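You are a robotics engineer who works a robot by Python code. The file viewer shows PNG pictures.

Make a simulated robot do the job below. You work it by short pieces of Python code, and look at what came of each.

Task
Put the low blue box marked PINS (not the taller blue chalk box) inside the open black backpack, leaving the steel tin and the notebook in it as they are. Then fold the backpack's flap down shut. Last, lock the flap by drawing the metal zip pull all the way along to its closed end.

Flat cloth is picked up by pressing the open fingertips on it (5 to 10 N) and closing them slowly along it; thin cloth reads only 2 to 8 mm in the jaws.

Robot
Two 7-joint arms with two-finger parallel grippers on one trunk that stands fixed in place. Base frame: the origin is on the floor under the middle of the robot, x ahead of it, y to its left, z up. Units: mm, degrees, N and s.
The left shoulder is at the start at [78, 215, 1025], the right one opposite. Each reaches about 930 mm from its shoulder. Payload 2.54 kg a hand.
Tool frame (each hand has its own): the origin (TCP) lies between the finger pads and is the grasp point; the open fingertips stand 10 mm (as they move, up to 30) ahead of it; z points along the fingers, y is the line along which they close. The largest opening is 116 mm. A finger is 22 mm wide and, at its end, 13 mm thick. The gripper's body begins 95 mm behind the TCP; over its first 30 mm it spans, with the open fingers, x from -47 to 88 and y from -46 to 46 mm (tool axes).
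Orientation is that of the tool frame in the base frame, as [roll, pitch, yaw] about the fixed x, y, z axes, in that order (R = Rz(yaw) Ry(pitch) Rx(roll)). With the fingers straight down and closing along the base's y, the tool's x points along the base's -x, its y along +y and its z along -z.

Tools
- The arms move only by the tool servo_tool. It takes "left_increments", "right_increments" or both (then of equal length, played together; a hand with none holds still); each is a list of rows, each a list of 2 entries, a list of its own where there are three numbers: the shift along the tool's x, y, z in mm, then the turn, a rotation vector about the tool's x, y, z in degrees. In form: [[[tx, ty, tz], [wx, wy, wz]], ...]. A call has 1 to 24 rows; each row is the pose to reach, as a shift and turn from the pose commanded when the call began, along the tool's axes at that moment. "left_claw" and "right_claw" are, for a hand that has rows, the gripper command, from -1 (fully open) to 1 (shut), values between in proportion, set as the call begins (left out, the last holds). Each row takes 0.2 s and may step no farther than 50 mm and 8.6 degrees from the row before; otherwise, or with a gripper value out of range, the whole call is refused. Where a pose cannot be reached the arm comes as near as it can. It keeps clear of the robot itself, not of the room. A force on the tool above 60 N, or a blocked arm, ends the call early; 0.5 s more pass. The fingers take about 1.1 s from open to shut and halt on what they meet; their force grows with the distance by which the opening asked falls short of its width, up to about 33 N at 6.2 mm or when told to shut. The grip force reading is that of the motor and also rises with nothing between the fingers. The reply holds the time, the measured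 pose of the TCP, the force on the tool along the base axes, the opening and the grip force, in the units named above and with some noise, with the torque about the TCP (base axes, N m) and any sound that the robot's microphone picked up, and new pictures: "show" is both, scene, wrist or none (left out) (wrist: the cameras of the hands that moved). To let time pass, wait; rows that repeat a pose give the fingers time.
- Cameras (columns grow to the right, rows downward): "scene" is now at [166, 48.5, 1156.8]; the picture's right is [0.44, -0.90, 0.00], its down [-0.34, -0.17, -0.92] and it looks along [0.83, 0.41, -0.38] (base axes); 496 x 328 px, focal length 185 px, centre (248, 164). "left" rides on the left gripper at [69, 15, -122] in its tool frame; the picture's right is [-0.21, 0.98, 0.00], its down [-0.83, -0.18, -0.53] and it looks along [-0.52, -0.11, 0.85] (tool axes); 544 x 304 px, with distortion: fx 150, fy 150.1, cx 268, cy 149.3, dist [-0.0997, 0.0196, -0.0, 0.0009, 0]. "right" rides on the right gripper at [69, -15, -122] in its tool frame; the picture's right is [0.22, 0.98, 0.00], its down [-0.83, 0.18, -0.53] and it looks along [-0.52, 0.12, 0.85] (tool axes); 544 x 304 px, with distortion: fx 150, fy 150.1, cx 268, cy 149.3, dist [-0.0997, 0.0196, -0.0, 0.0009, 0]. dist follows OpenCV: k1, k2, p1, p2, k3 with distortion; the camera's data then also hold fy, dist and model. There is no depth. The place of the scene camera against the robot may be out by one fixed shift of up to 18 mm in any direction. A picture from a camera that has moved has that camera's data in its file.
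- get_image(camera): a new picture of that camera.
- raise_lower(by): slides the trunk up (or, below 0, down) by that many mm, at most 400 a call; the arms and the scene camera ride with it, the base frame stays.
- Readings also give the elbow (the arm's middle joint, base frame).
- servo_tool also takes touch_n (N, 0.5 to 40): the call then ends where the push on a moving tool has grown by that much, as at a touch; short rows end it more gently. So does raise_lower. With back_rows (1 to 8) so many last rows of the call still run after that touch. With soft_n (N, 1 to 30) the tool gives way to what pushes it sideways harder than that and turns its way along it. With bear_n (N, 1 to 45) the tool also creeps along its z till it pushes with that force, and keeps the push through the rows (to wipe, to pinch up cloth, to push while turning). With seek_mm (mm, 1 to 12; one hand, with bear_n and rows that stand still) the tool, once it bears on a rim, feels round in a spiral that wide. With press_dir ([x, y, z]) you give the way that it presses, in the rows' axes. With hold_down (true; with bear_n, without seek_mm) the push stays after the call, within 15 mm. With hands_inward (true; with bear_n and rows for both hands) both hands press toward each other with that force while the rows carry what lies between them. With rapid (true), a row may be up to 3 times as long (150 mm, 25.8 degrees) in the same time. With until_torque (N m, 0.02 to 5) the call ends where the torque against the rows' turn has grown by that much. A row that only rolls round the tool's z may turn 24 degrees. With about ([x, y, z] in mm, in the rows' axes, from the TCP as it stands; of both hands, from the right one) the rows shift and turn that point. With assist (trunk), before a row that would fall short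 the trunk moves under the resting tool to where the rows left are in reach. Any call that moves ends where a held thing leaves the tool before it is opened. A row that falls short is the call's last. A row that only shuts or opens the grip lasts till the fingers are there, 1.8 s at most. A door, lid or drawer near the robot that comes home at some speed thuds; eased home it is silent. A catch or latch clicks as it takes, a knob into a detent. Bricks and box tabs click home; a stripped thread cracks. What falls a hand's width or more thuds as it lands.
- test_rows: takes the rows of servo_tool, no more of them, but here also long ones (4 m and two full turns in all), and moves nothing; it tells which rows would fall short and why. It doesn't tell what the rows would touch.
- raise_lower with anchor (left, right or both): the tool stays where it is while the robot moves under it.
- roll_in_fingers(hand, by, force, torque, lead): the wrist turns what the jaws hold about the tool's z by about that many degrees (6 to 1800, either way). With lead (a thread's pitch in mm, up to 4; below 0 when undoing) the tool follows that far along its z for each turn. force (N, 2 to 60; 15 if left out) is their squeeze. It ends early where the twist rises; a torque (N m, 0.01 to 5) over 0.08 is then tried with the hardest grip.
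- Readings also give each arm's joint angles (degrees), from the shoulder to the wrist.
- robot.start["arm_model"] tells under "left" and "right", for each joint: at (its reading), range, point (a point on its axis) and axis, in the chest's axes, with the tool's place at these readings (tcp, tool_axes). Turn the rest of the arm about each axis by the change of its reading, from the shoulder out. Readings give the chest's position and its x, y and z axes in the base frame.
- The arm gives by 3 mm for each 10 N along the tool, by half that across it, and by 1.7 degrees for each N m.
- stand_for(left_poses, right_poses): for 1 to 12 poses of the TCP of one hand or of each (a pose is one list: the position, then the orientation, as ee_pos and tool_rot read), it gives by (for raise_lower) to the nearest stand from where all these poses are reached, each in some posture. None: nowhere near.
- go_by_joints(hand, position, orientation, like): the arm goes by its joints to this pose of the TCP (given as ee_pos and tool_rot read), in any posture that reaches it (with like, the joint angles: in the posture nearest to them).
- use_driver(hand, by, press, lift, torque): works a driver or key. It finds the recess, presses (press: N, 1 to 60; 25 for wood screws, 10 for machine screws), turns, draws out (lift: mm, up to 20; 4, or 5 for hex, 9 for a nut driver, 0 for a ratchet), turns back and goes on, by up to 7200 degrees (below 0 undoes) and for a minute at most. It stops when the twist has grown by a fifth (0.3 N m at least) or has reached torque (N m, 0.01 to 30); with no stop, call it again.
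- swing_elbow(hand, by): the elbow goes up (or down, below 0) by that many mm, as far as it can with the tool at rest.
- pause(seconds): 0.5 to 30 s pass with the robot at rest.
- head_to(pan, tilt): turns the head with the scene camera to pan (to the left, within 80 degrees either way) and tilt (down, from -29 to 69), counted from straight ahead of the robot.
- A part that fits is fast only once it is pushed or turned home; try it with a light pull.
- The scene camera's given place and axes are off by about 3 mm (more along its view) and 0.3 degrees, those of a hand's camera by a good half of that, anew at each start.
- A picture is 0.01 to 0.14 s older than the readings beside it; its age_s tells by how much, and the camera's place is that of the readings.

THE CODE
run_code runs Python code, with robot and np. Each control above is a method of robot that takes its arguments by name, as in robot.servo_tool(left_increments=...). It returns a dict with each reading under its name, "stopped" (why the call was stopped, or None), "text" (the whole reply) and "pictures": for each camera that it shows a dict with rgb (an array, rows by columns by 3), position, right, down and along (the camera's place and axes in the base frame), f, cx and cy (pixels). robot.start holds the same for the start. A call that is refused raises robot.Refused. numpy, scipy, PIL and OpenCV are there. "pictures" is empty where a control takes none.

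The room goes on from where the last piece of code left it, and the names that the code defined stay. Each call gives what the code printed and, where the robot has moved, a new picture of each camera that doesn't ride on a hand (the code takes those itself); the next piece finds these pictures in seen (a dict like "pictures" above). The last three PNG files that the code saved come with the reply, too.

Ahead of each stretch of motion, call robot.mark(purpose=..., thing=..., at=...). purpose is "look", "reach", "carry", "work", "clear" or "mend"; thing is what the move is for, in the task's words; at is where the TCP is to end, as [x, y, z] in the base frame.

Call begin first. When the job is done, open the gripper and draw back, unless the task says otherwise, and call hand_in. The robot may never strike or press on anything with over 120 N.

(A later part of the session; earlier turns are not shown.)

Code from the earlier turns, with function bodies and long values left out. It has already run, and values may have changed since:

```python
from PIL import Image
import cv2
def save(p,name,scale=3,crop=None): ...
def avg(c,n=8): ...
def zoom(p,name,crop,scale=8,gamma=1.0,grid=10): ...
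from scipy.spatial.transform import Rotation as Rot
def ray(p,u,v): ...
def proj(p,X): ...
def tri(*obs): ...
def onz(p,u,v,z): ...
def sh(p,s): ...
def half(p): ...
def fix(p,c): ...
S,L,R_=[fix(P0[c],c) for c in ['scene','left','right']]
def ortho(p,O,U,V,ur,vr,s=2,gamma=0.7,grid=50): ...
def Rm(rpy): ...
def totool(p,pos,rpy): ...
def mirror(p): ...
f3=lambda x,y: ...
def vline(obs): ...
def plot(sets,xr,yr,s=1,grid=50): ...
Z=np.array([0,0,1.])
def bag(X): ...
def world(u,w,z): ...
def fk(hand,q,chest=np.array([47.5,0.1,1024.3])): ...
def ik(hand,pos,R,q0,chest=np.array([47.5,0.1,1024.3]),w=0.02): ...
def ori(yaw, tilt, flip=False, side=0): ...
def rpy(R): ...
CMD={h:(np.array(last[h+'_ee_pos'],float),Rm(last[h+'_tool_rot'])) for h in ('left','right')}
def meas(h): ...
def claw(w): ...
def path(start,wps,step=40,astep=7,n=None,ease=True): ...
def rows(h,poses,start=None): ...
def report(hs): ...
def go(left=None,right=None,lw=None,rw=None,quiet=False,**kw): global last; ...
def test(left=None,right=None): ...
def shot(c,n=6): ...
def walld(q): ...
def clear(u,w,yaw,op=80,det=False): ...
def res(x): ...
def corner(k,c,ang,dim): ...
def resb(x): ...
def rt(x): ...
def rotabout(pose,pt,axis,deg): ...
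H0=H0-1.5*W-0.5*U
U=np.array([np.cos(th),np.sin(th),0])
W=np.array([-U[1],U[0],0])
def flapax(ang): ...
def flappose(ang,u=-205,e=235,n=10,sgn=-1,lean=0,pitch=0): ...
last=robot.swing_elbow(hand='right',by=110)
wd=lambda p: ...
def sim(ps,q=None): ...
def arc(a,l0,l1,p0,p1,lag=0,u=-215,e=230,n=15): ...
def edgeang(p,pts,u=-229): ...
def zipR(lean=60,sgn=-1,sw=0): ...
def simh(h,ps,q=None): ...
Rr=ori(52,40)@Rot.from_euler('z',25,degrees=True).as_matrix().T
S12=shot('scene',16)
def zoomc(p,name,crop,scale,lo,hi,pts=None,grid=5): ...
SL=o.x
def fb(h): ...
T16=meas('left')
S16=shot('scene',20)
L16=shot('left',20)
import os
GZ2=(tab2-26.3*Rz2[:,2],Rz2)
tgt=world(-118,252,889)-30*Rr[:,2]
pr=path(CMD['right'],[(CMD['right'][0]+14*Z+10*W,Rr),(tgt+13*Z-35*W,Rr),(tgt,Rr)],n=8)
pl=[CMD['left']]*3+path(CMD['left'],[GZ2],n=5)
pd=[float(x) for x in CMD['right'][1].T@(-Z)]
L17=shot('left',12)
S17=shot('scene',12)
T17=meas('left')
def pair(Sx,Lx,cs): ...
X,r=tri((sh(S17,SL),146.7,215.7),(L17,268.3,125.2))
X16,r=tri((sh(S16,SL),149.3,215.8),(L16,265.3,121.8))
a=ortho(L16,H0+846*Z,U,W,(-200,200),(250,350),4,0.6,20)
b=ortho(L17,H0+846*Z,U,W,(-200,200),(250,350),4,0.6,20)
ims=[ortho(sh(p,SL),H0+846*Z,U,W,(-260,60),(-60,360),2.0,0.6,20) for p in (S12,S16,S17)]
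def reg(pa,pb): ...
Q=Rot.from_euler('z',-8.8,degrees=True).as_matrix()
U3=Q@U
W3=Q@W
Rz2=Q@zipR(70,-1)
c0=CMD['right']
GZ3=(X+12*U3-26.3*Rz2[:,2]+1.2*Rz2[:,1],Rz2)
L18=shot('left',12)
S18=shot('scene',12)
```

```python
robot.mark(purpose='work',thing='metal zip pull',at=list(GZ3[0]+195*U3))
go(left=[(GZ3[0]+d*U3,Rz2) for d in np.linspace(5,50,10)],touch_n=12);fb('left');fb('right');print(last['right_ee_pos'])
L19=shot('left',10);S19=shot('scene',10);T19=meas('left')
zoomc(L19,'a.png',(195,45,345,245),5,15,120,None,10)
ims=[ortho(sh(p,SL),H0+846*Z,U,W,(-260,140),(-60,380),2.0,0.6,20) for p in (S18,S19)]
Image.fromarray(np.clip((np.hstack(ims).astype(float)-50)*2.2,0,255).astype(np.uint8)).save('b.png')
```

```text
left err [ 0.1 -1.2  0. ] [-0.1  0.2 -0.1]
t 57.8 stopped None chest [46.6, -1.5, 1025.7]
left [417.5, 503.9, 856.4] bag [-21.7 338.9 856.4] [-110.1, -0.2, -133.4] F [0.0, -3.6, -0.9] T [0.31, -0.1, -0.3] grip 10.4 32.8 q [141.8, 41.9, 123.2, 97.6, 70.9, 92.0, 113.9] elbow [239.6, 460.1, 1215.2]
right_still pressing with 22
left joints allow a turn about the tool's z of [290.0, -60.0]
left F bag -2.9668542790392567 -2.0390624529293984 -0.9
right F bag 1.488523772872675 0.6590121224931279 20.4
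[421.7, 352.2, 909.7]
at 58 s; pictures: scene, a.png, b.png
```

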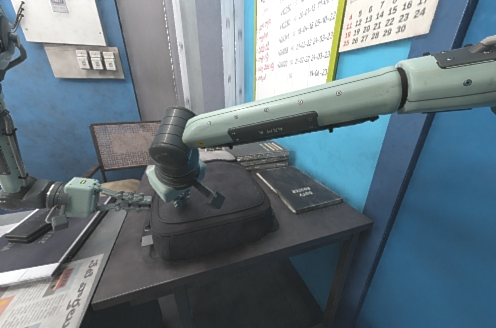

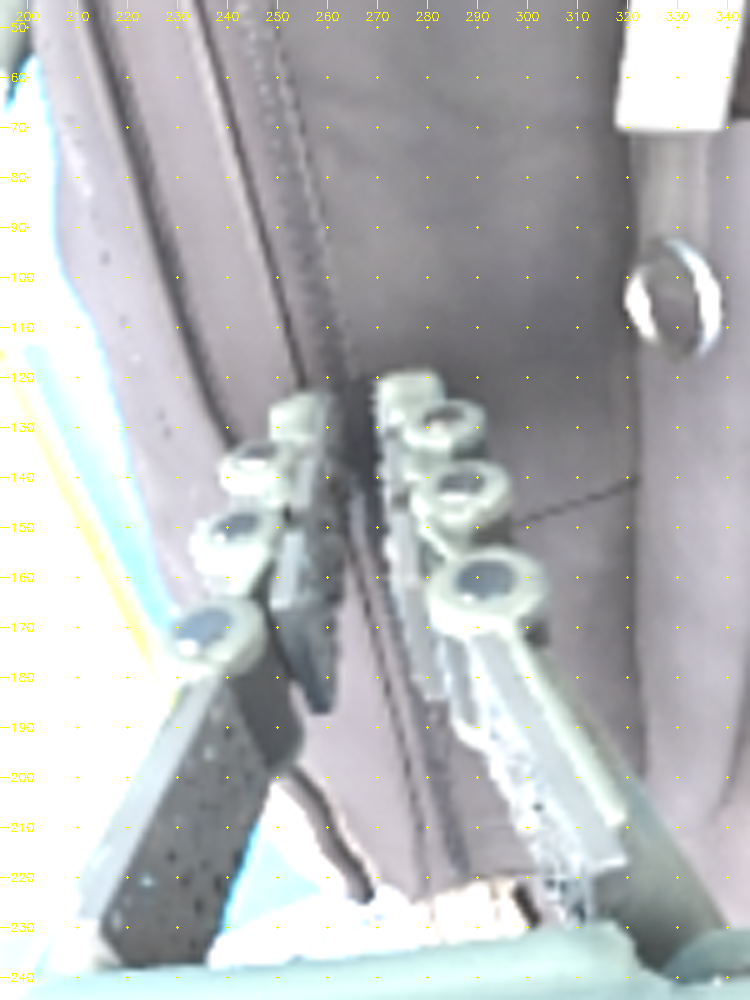

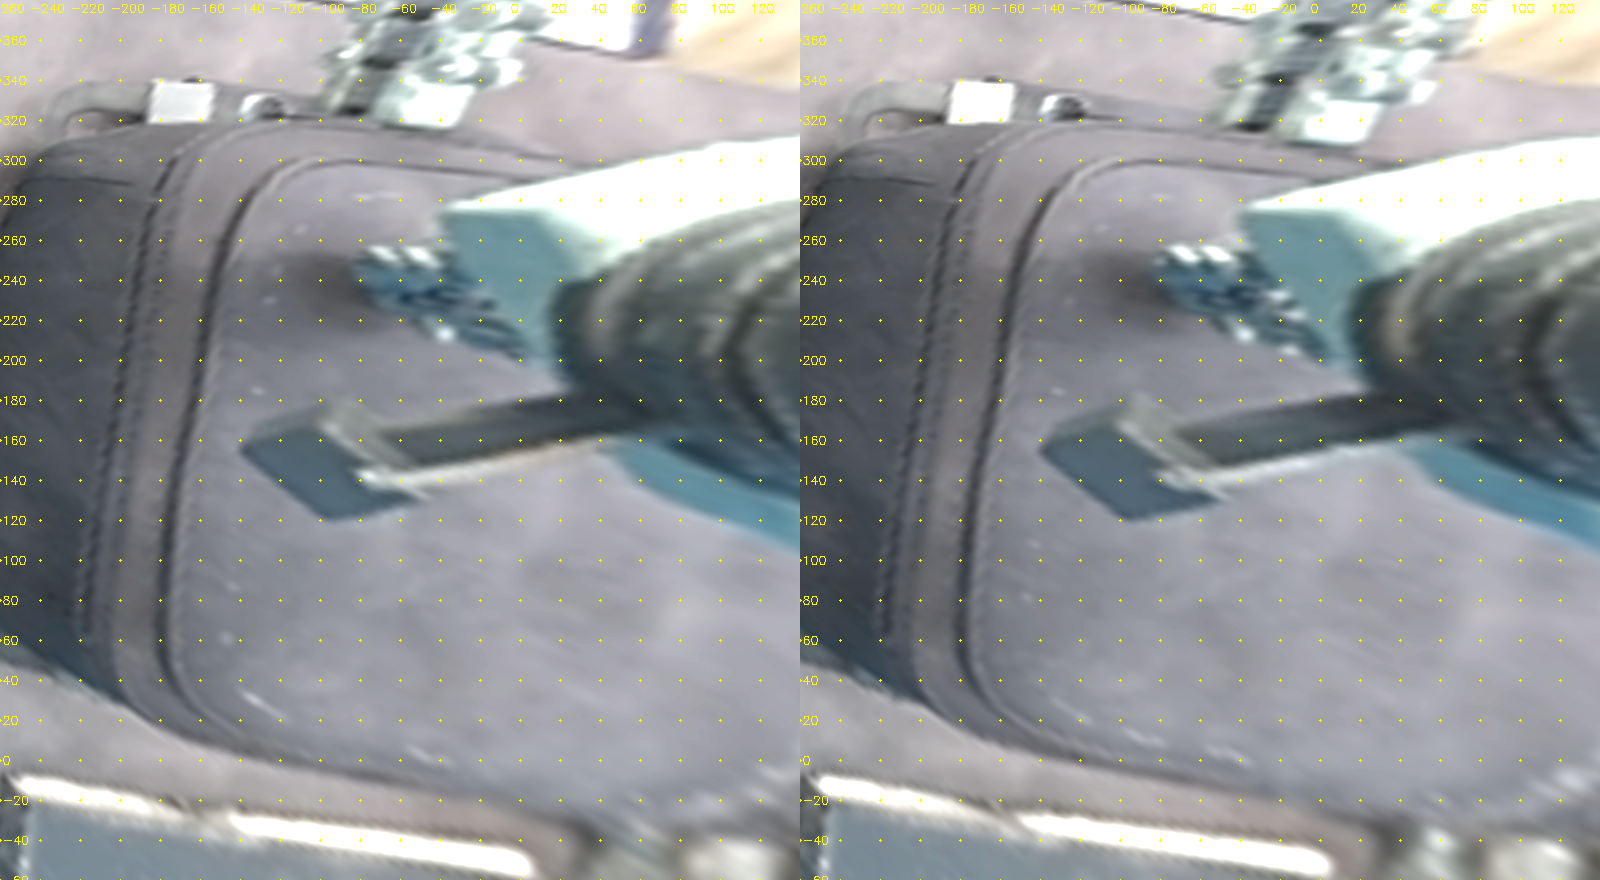

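```python
U4=Rot.from_euler('z',-9.2,degrees=True).as_matrix()@U
Z2=CMD['left']
go(left=[(Z2[0]+d*U4,Rz2) for d in np.linspace(7.2,172.8,24)],touch_n=7);fb('left');fb('right');print(last['right_ee_pos'])
print('travel',(meas('left')[0]-T19[0])@U4)
L20=shot('left',12);S20=shot('scene',10);R20=shot('right',10);T20=meas('left')
zoomc(L20,'a.png',(175,20,365,235),5,10,140,None,10)
zoom(S20,'b.png',(0,60,366,300),4,0.6,20)
zoom(R20,'c.png',(0,0,544,304),3,0.6,20)
```

```text
left err [-10.8 -13.5  -0.9] [-0.3 -0.  -0.4]
t 65.1 stopped stopped in row 24 (left hand): the force on the tool changed by as much as was asked; the commanded pose now lies on the row's line, as far along as the tool got chest [46.3, -1.7, 1026.1]
left [526.0, 616.5, 855.5] bag [132.5 313.3 855.5] [-109.8, -0.2, -133.7] F [2.6, 0.2, 0.8] T [0.42, -0.1, -0.23] grip 10.4 32.7 q [119.2, 52.3, 141.7, 53.8, 76.8, 96.9, 139.5] elbow [264.0, 497.7, 1112.5]
right_still pressing with 22
left joints allow a turn about the tool's z of [310.0, -30.0]
stopped in row 24 (left hand) the force on the tool changed by as much as was asked; the commanded pose now lies on the row's line, as far along as the tool got
left F bag 1.6374814537289684 -2.0294468430322743 0.8
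right F bag 0.7108449412370491 0.731231474649236 18.8
[421.3, 351.7, 911.2]
travel 156.36684223125653
at 65 s; pictures: scene, a.png, b.png, c.png
```

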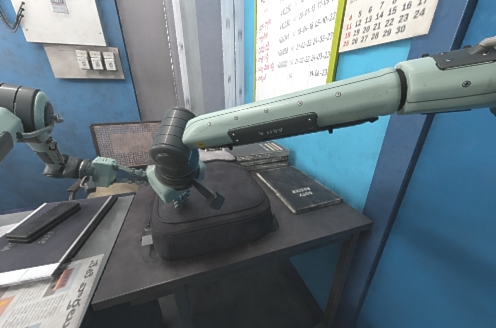

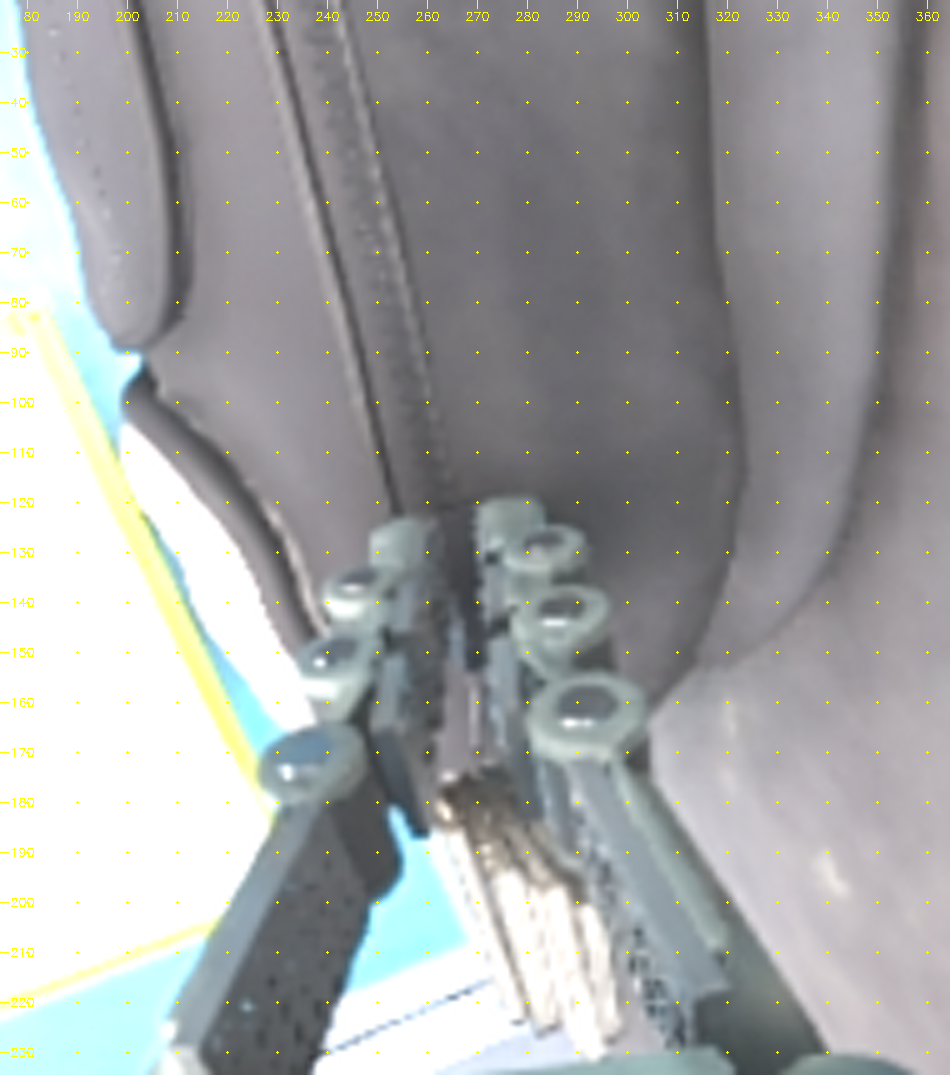

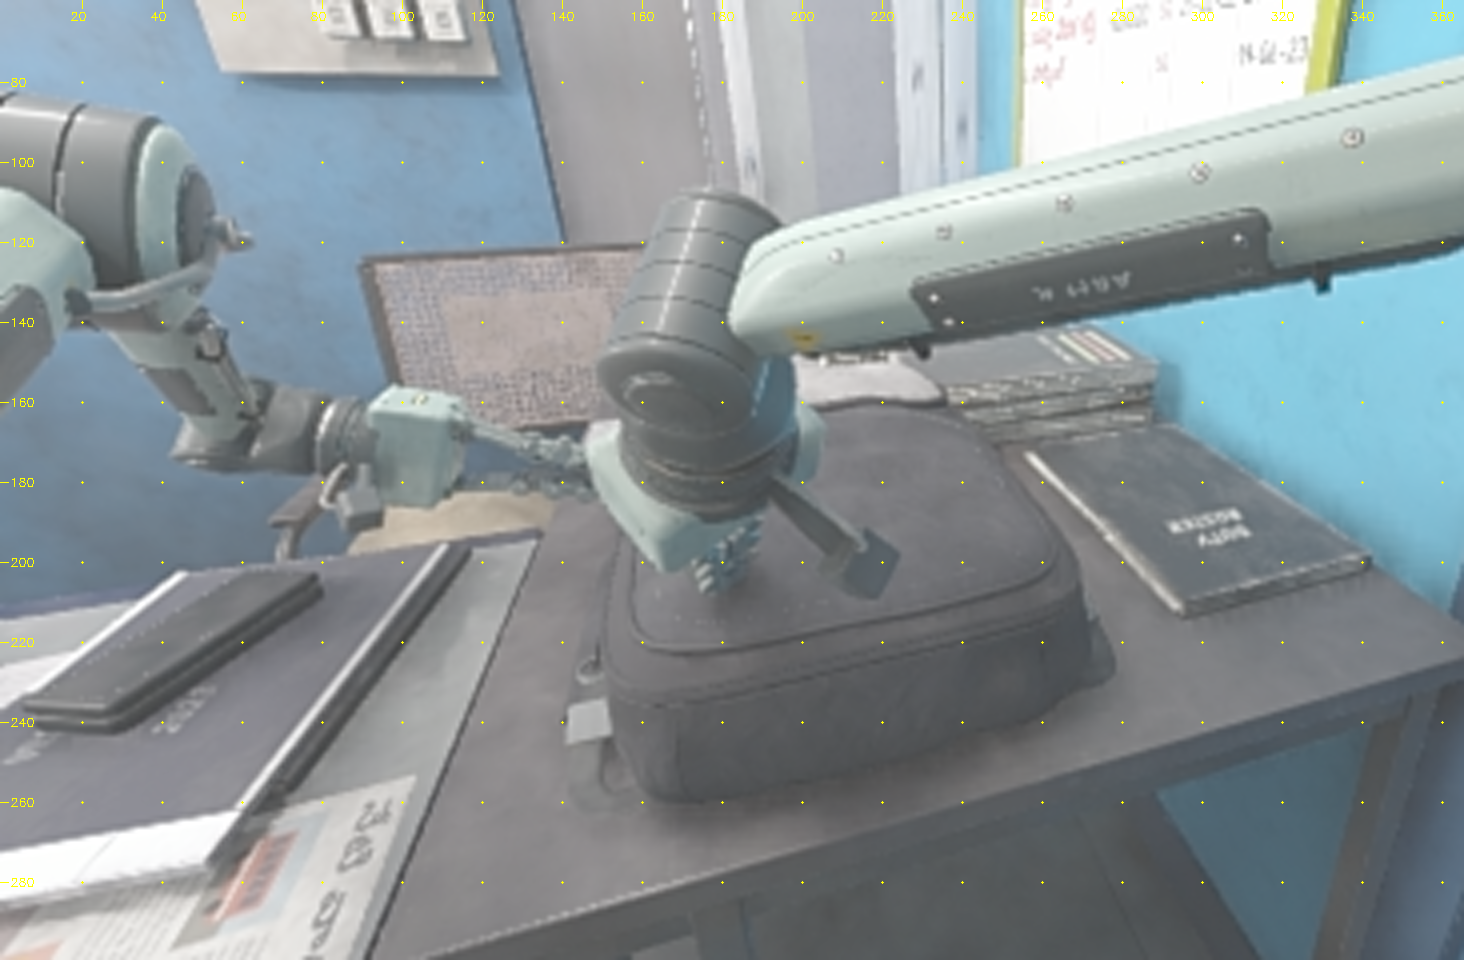

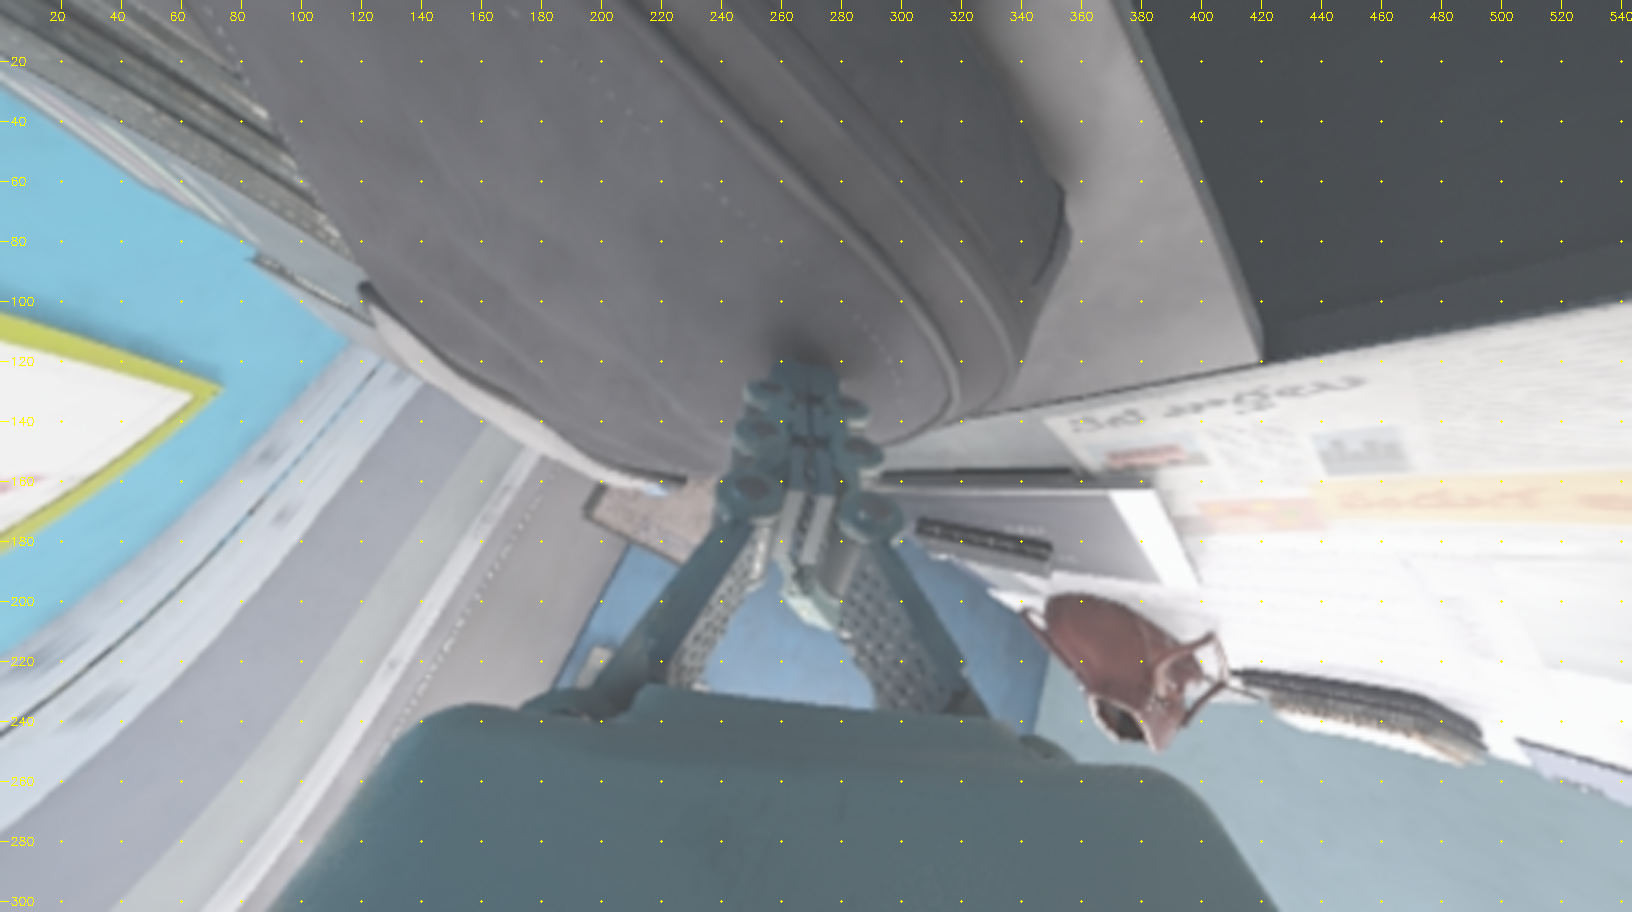

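```python
c0=CMD['left']
go(left=[(c0[0]+d*U4,c0[1]) for d in (3.5,7,9,9,9)]);fb('left');fb('right')
print('moved',(meas('left')[0]-T20[0])@U4, np.array(last['left_mean force'])@U4, (np.array(last['right_ee_pos'])-[421.3,351.7,911.2])@U4)
L21=shot('left',12);T21=meas('left')
zoomc(L21,'a.png',(175,20,365,235),5,10,140,None,10)
```

```text
left err [-4.1 -2.8  1. ] [-0.1  0.3 -0.9]
t 66.2 stopped None chest [46.4, -1.7, 1025.0]
left [528.1, 620.2, 856.5] bag [136.7 313.7 856.5] [-109.9, -0.5, -134.6] F [-8.5, -14.0, 1.8] T [0.07, -0.38, -0.6] grip 10.4 32.5 q [115.3, 51.6, 140.9, 50.5, 80.2, 99.7, 141.0] elbow [271.8, 494.0, 1101.7]
left_mean force [-9.36, -14.03, 1.39]
right_mean force [-0.72, 1.32, 21.38]
right_still pressing with 22
left joints allow a turn about the tool's z of [310.0, -30.0]
left F bag -16.3522196545693 -0.9246147136605263 1.8
right F bag -1.4214010540696136 0.4791858131140692 23.0
moved 4.125831503126854 -16.609888424790636 -0.2827699113972692
at 66 s; pictures: scene, a.png
```

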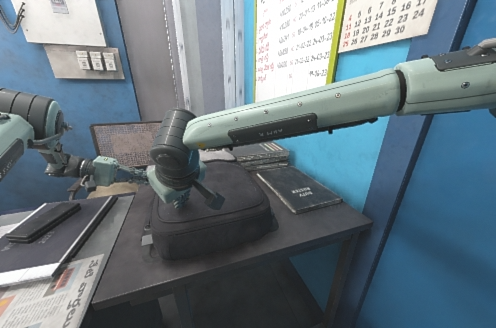

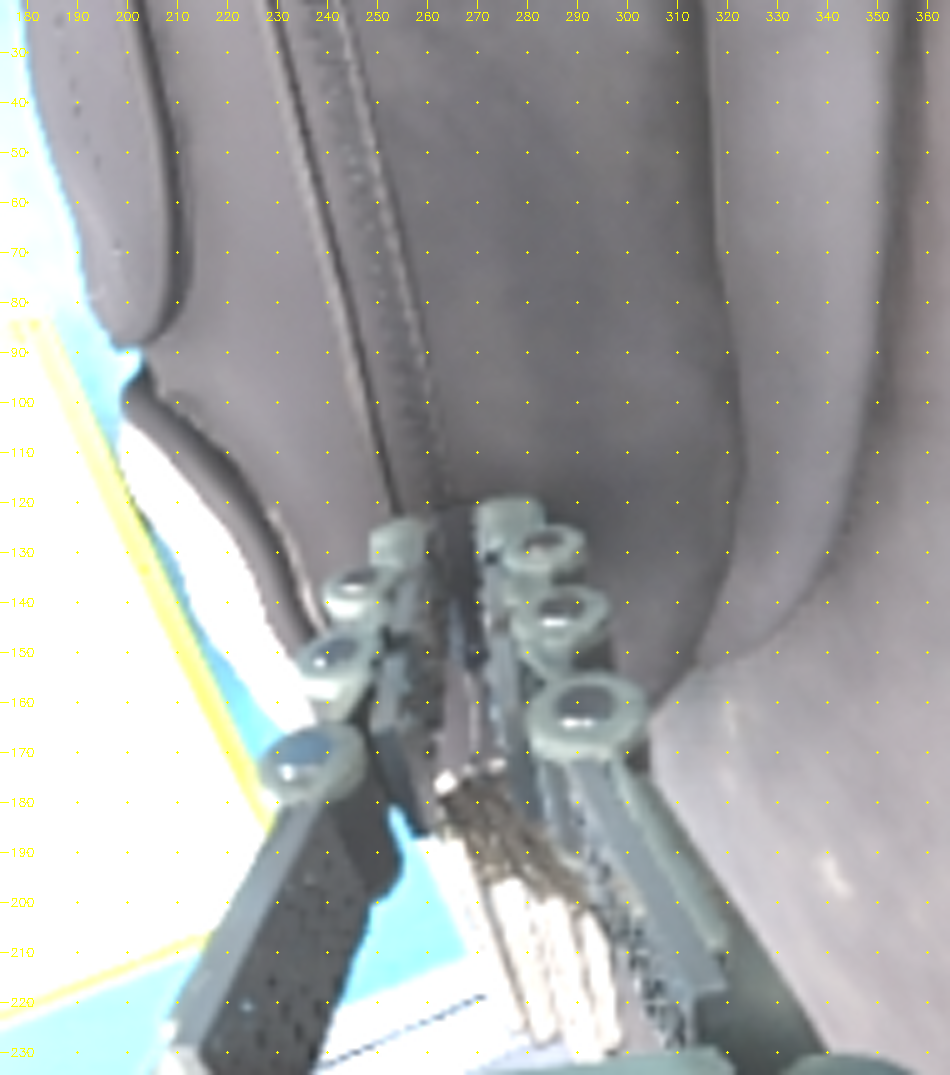

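```python
c0=CMD['left'];b0=c0[0]-4*U4
endL=(b0+70*W3+130*Z-90*U4,Q@zipR(50,-1))
robot.mark(purpose='clear',thing='metal zip pull',at=list(endL[0]))
go(left=[(b0,c0[1])]*3+[(b0-d*Rz2[:,2],c0[1]) for d in (6,18,34)],lw=116,quiet=True)
L22=shot('left',12)
cr=CMD['right']
pl=path(CMD['left'],[endL],n=8)
pr=[(cr[0]+25*Z,cr[1])]+path((cr[0]+25*Z,cr[1]),[(world(-200,190,990),Rr),(world(-265,95,1030),ori(45,32))],n=7)
t=robot.test_rows(left_increments=rows('left',pl),right_increments=rows('right',pr))['text'];print(t)
simh('right',pr[-1:])
if t.startswith('every'):
    go(left=pl,right=pr,rw=116)
S23=shot('scene',12);L23=shot('left',12)
zoomc(L22,'a.png',(175,20,365,235),5,10,140,None,10)
zoom(S23,'b.png',(100,100,380,300),5,0.6,20)
zoom(L23,'c.png',(100,0,440,240),5,0.6,20)
```

```text
left err [-1.4  2.7 -2.6] [-0.6  0.6  0.5]
every row is in reach
    [ 122.5   11.   -89.5   99.6  -80.7   68.7 -131.8] 0.0 [ 370.2 -262.2 1211.3] [ 392.7   77.2 1229.3]
Traceback (most recent call last):
  File "code58", line 13, in <module>
    go(left=pl,right=pr,rw=116)
    ~~^^^^^^^^^^^^^^^^^^^^^^^^^
  File "code10", line 35, in go
    last=robot.servo_tool(**a)
Refused: row 5 steps farther than a row can; nothing moved
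at 69 s; pictures: scene
```

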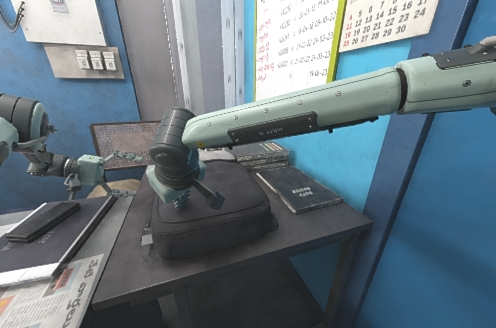

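```python
pl=path(CMD['left'],[endL],n=10)
pr=[(cr[0]+20*Z,cr[1])]+path((cr[0]+20*Z,cr[1]),[(world(-195,200,985),Rr),(world(-250,130,1015),ori(48,36)@Rot.from_euler('z',-15,degrees=True).as_matrix())],n=9,ease=False)
go(left=pl,right=pr,rw=116)
S23=shot('scene',12);L23=shot('left',12)
zoomc(L22,'a.png',(175,20,365,235),5,10,140,None,10)
zoom(S23,'b.png',(100,100,380,300),5,0.6,20)
zoom(L23,'c.png',(100,0,440,240),5,0.6,20)
```

```text
left err [-0.3  1.2 -1. ] [-0.5  0.8  0.5]
right err [  0.3   1.5 -12. ] [-1.   0.6 -0. ]
t 71.7 stopped None chest [48.6, -0.3, 1025.5]
left [416.0, 604.3, 984.5] bag [ 60.2 397.  984.5] [-130.3, -0.9, -132.8] F [-0.6, 0.2, -0.4] T [0.02, 0.02, -0.01] grip 116.0 0.1 q [143.6, 30.7, 107.1, 77.1, 65.9, 100.9, 137.1] elbow [257.5, 409.5, 1254.6]
right [460.7, 198.9, 1003.0] bag [-248.6  130.6 1003. ] [-169.5, 33.4, -113.8] F [0.0, 0.5, 0.2] T [0.01, 0.01, 0.01] grip 116.1 0.0 q [121.1, 7.6, -90.8, 102.8, -86.8, 63.9, -141.6] elbow [378.9, -237.6, 1205.4]
left joints allow a turn about the tool's z of [320.0, -40.0]
right joints allow a turn about the tool's z of [340.0, -30.0]
at 72 s; pictures: scene, a.png, b.png, c.png
```

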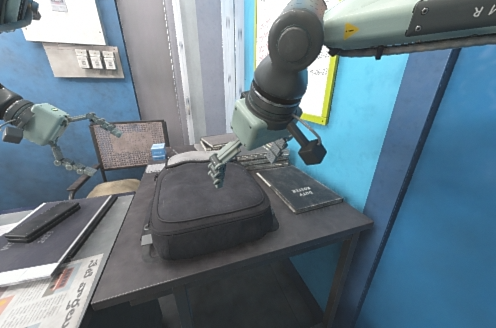

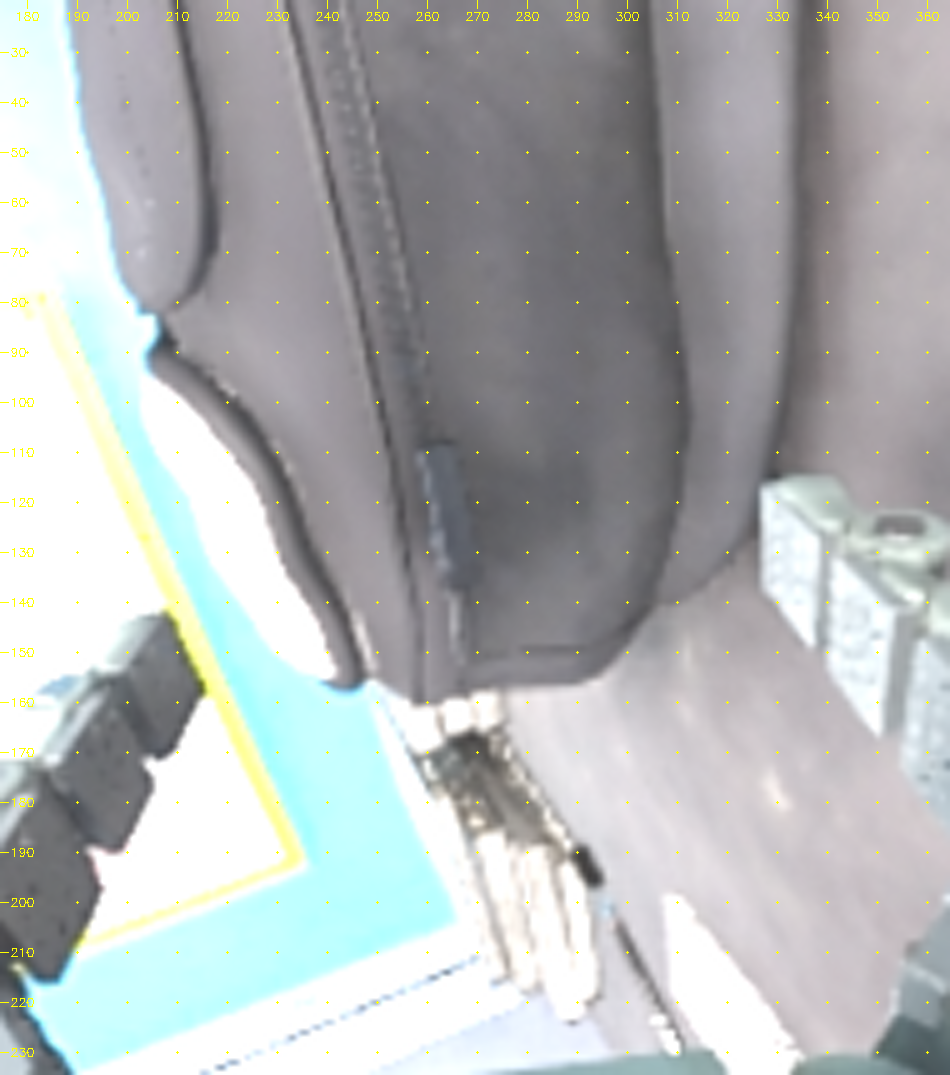

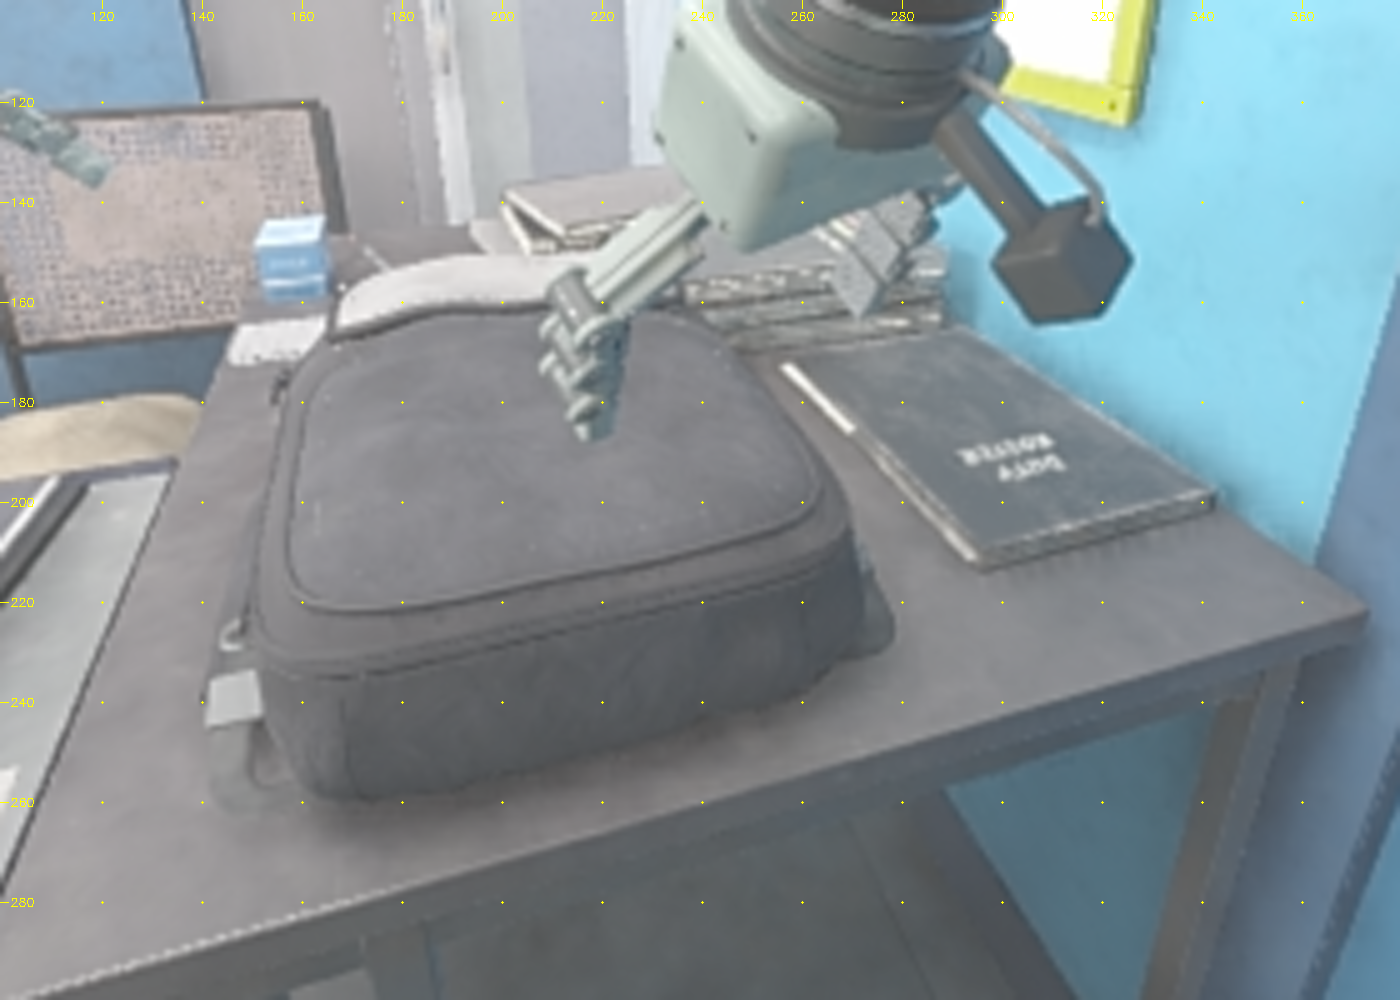

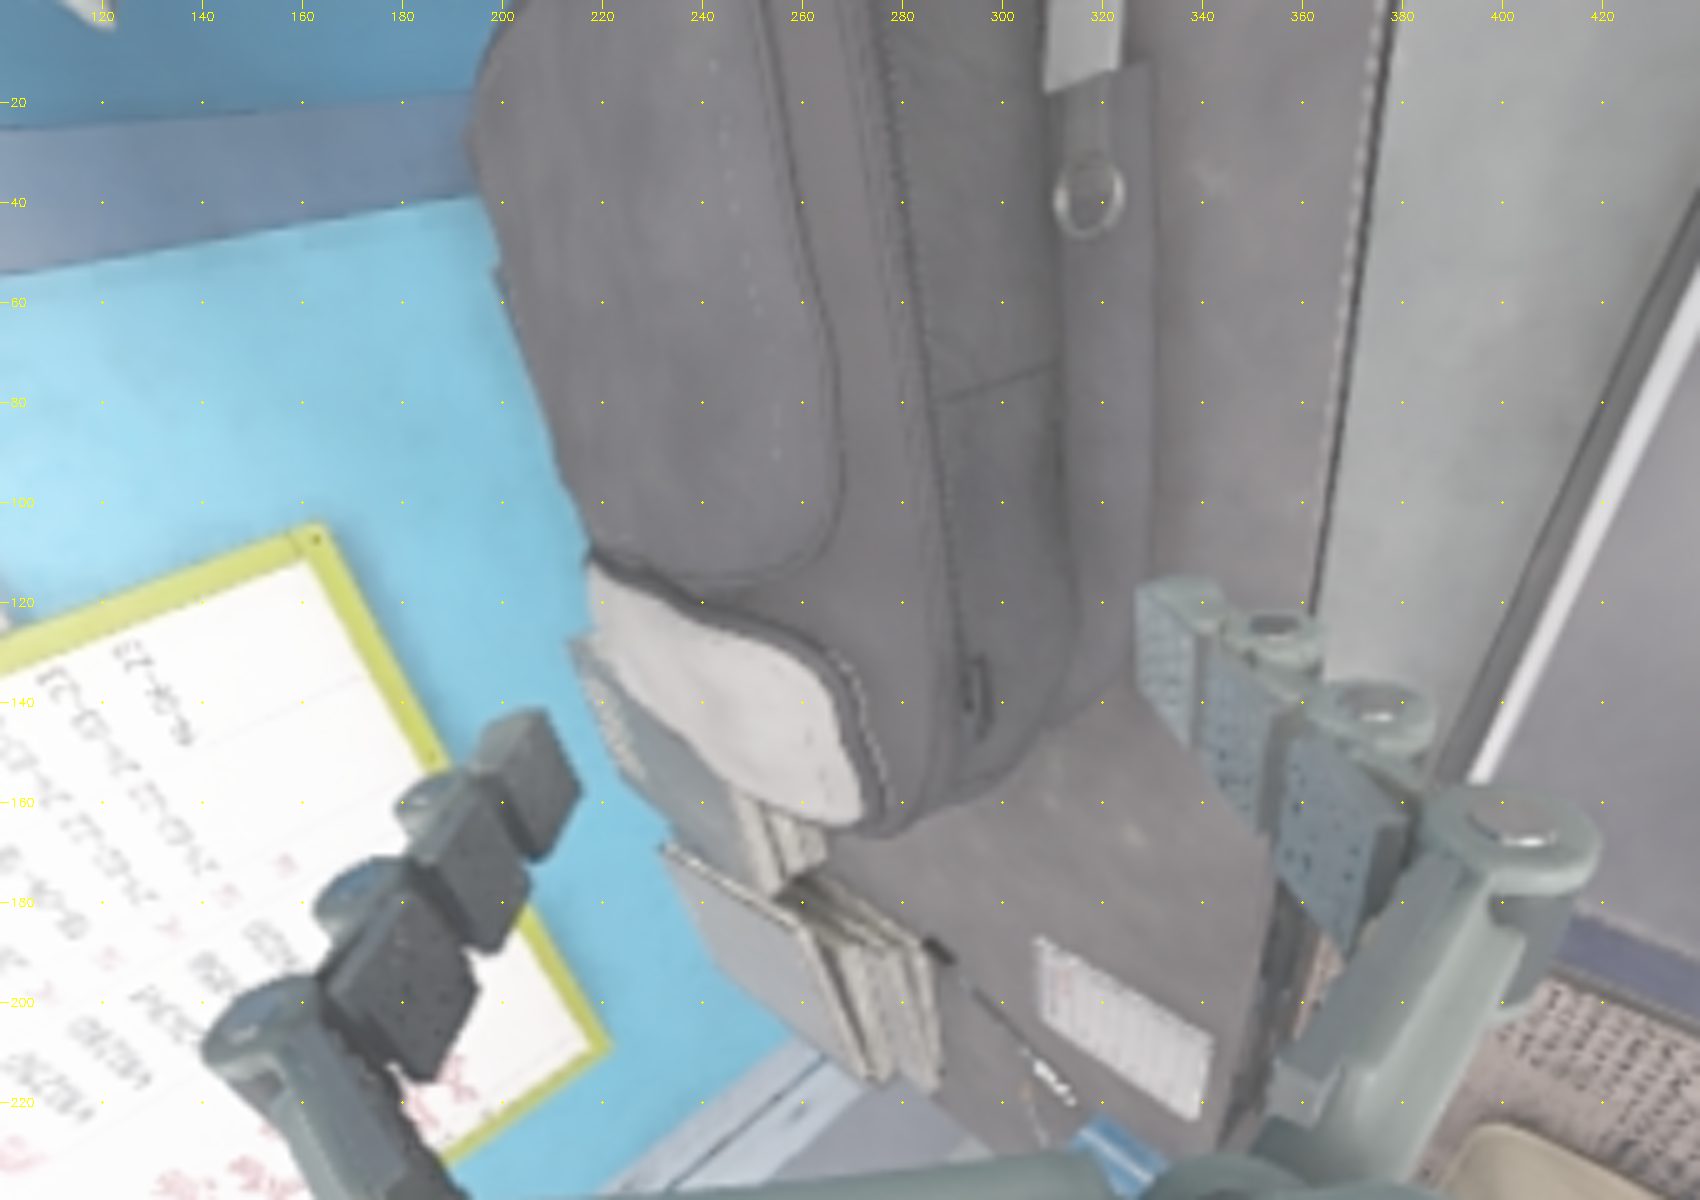

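```python
Xe,r=tri((L22,261.8,108),(L23,294.5,130.5),(sh(S23,SL),154.3,179.3));print('tab rear now',bag(Xe),r,'when held',bag(T20[0]+T20[1]@[11,0,26.3]))
p0=bag(np.array([onz(sh(S,SL),*q,763) for q in [(139.3,250.3),(140.7,261),(153.7,256.3),(151.7,246)]])).mean(0)
p1=bag(np.array([onz(sh(S23,SL),*q,763) for q in [(141.5,235),(140.5,244.5),(151.8,242),(151.5,233.5)]])).mean(0)
a=np.radians(-9.0+1.14);M=np.array([[np.cos(a),-np.sin(a)],[np.sin(a),np.cos(a)]])
c_=np.array([3,157.]);print(p0,p1,'centre shift',p1[:2]+M@(c_-p0[:2])-c_)
zoomc(L23,'a.png',(265,100,325,170),14,15,110,None,10)
```

```text
tab rear now [119.6 291.6 848.3] [array([-1. ,  0.1]), array([0.1, 0.4]), array([0.1, 0.4])] when held [117.7 290.6 846.6]
[-117.1  342.2  763. ] [-63.  339.9 763. ] centre shift [ 27.5 -17. ]
at 72 s; pictures: a.png
```

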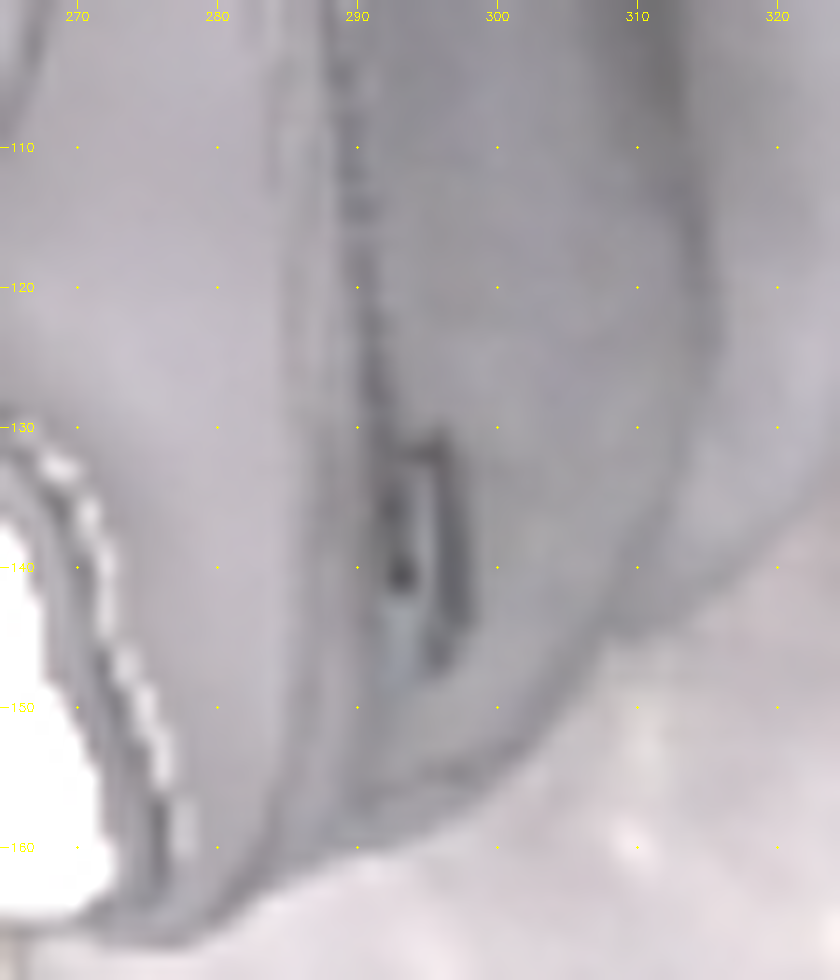

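Request:
hand_in()

```text
Handed in.
```

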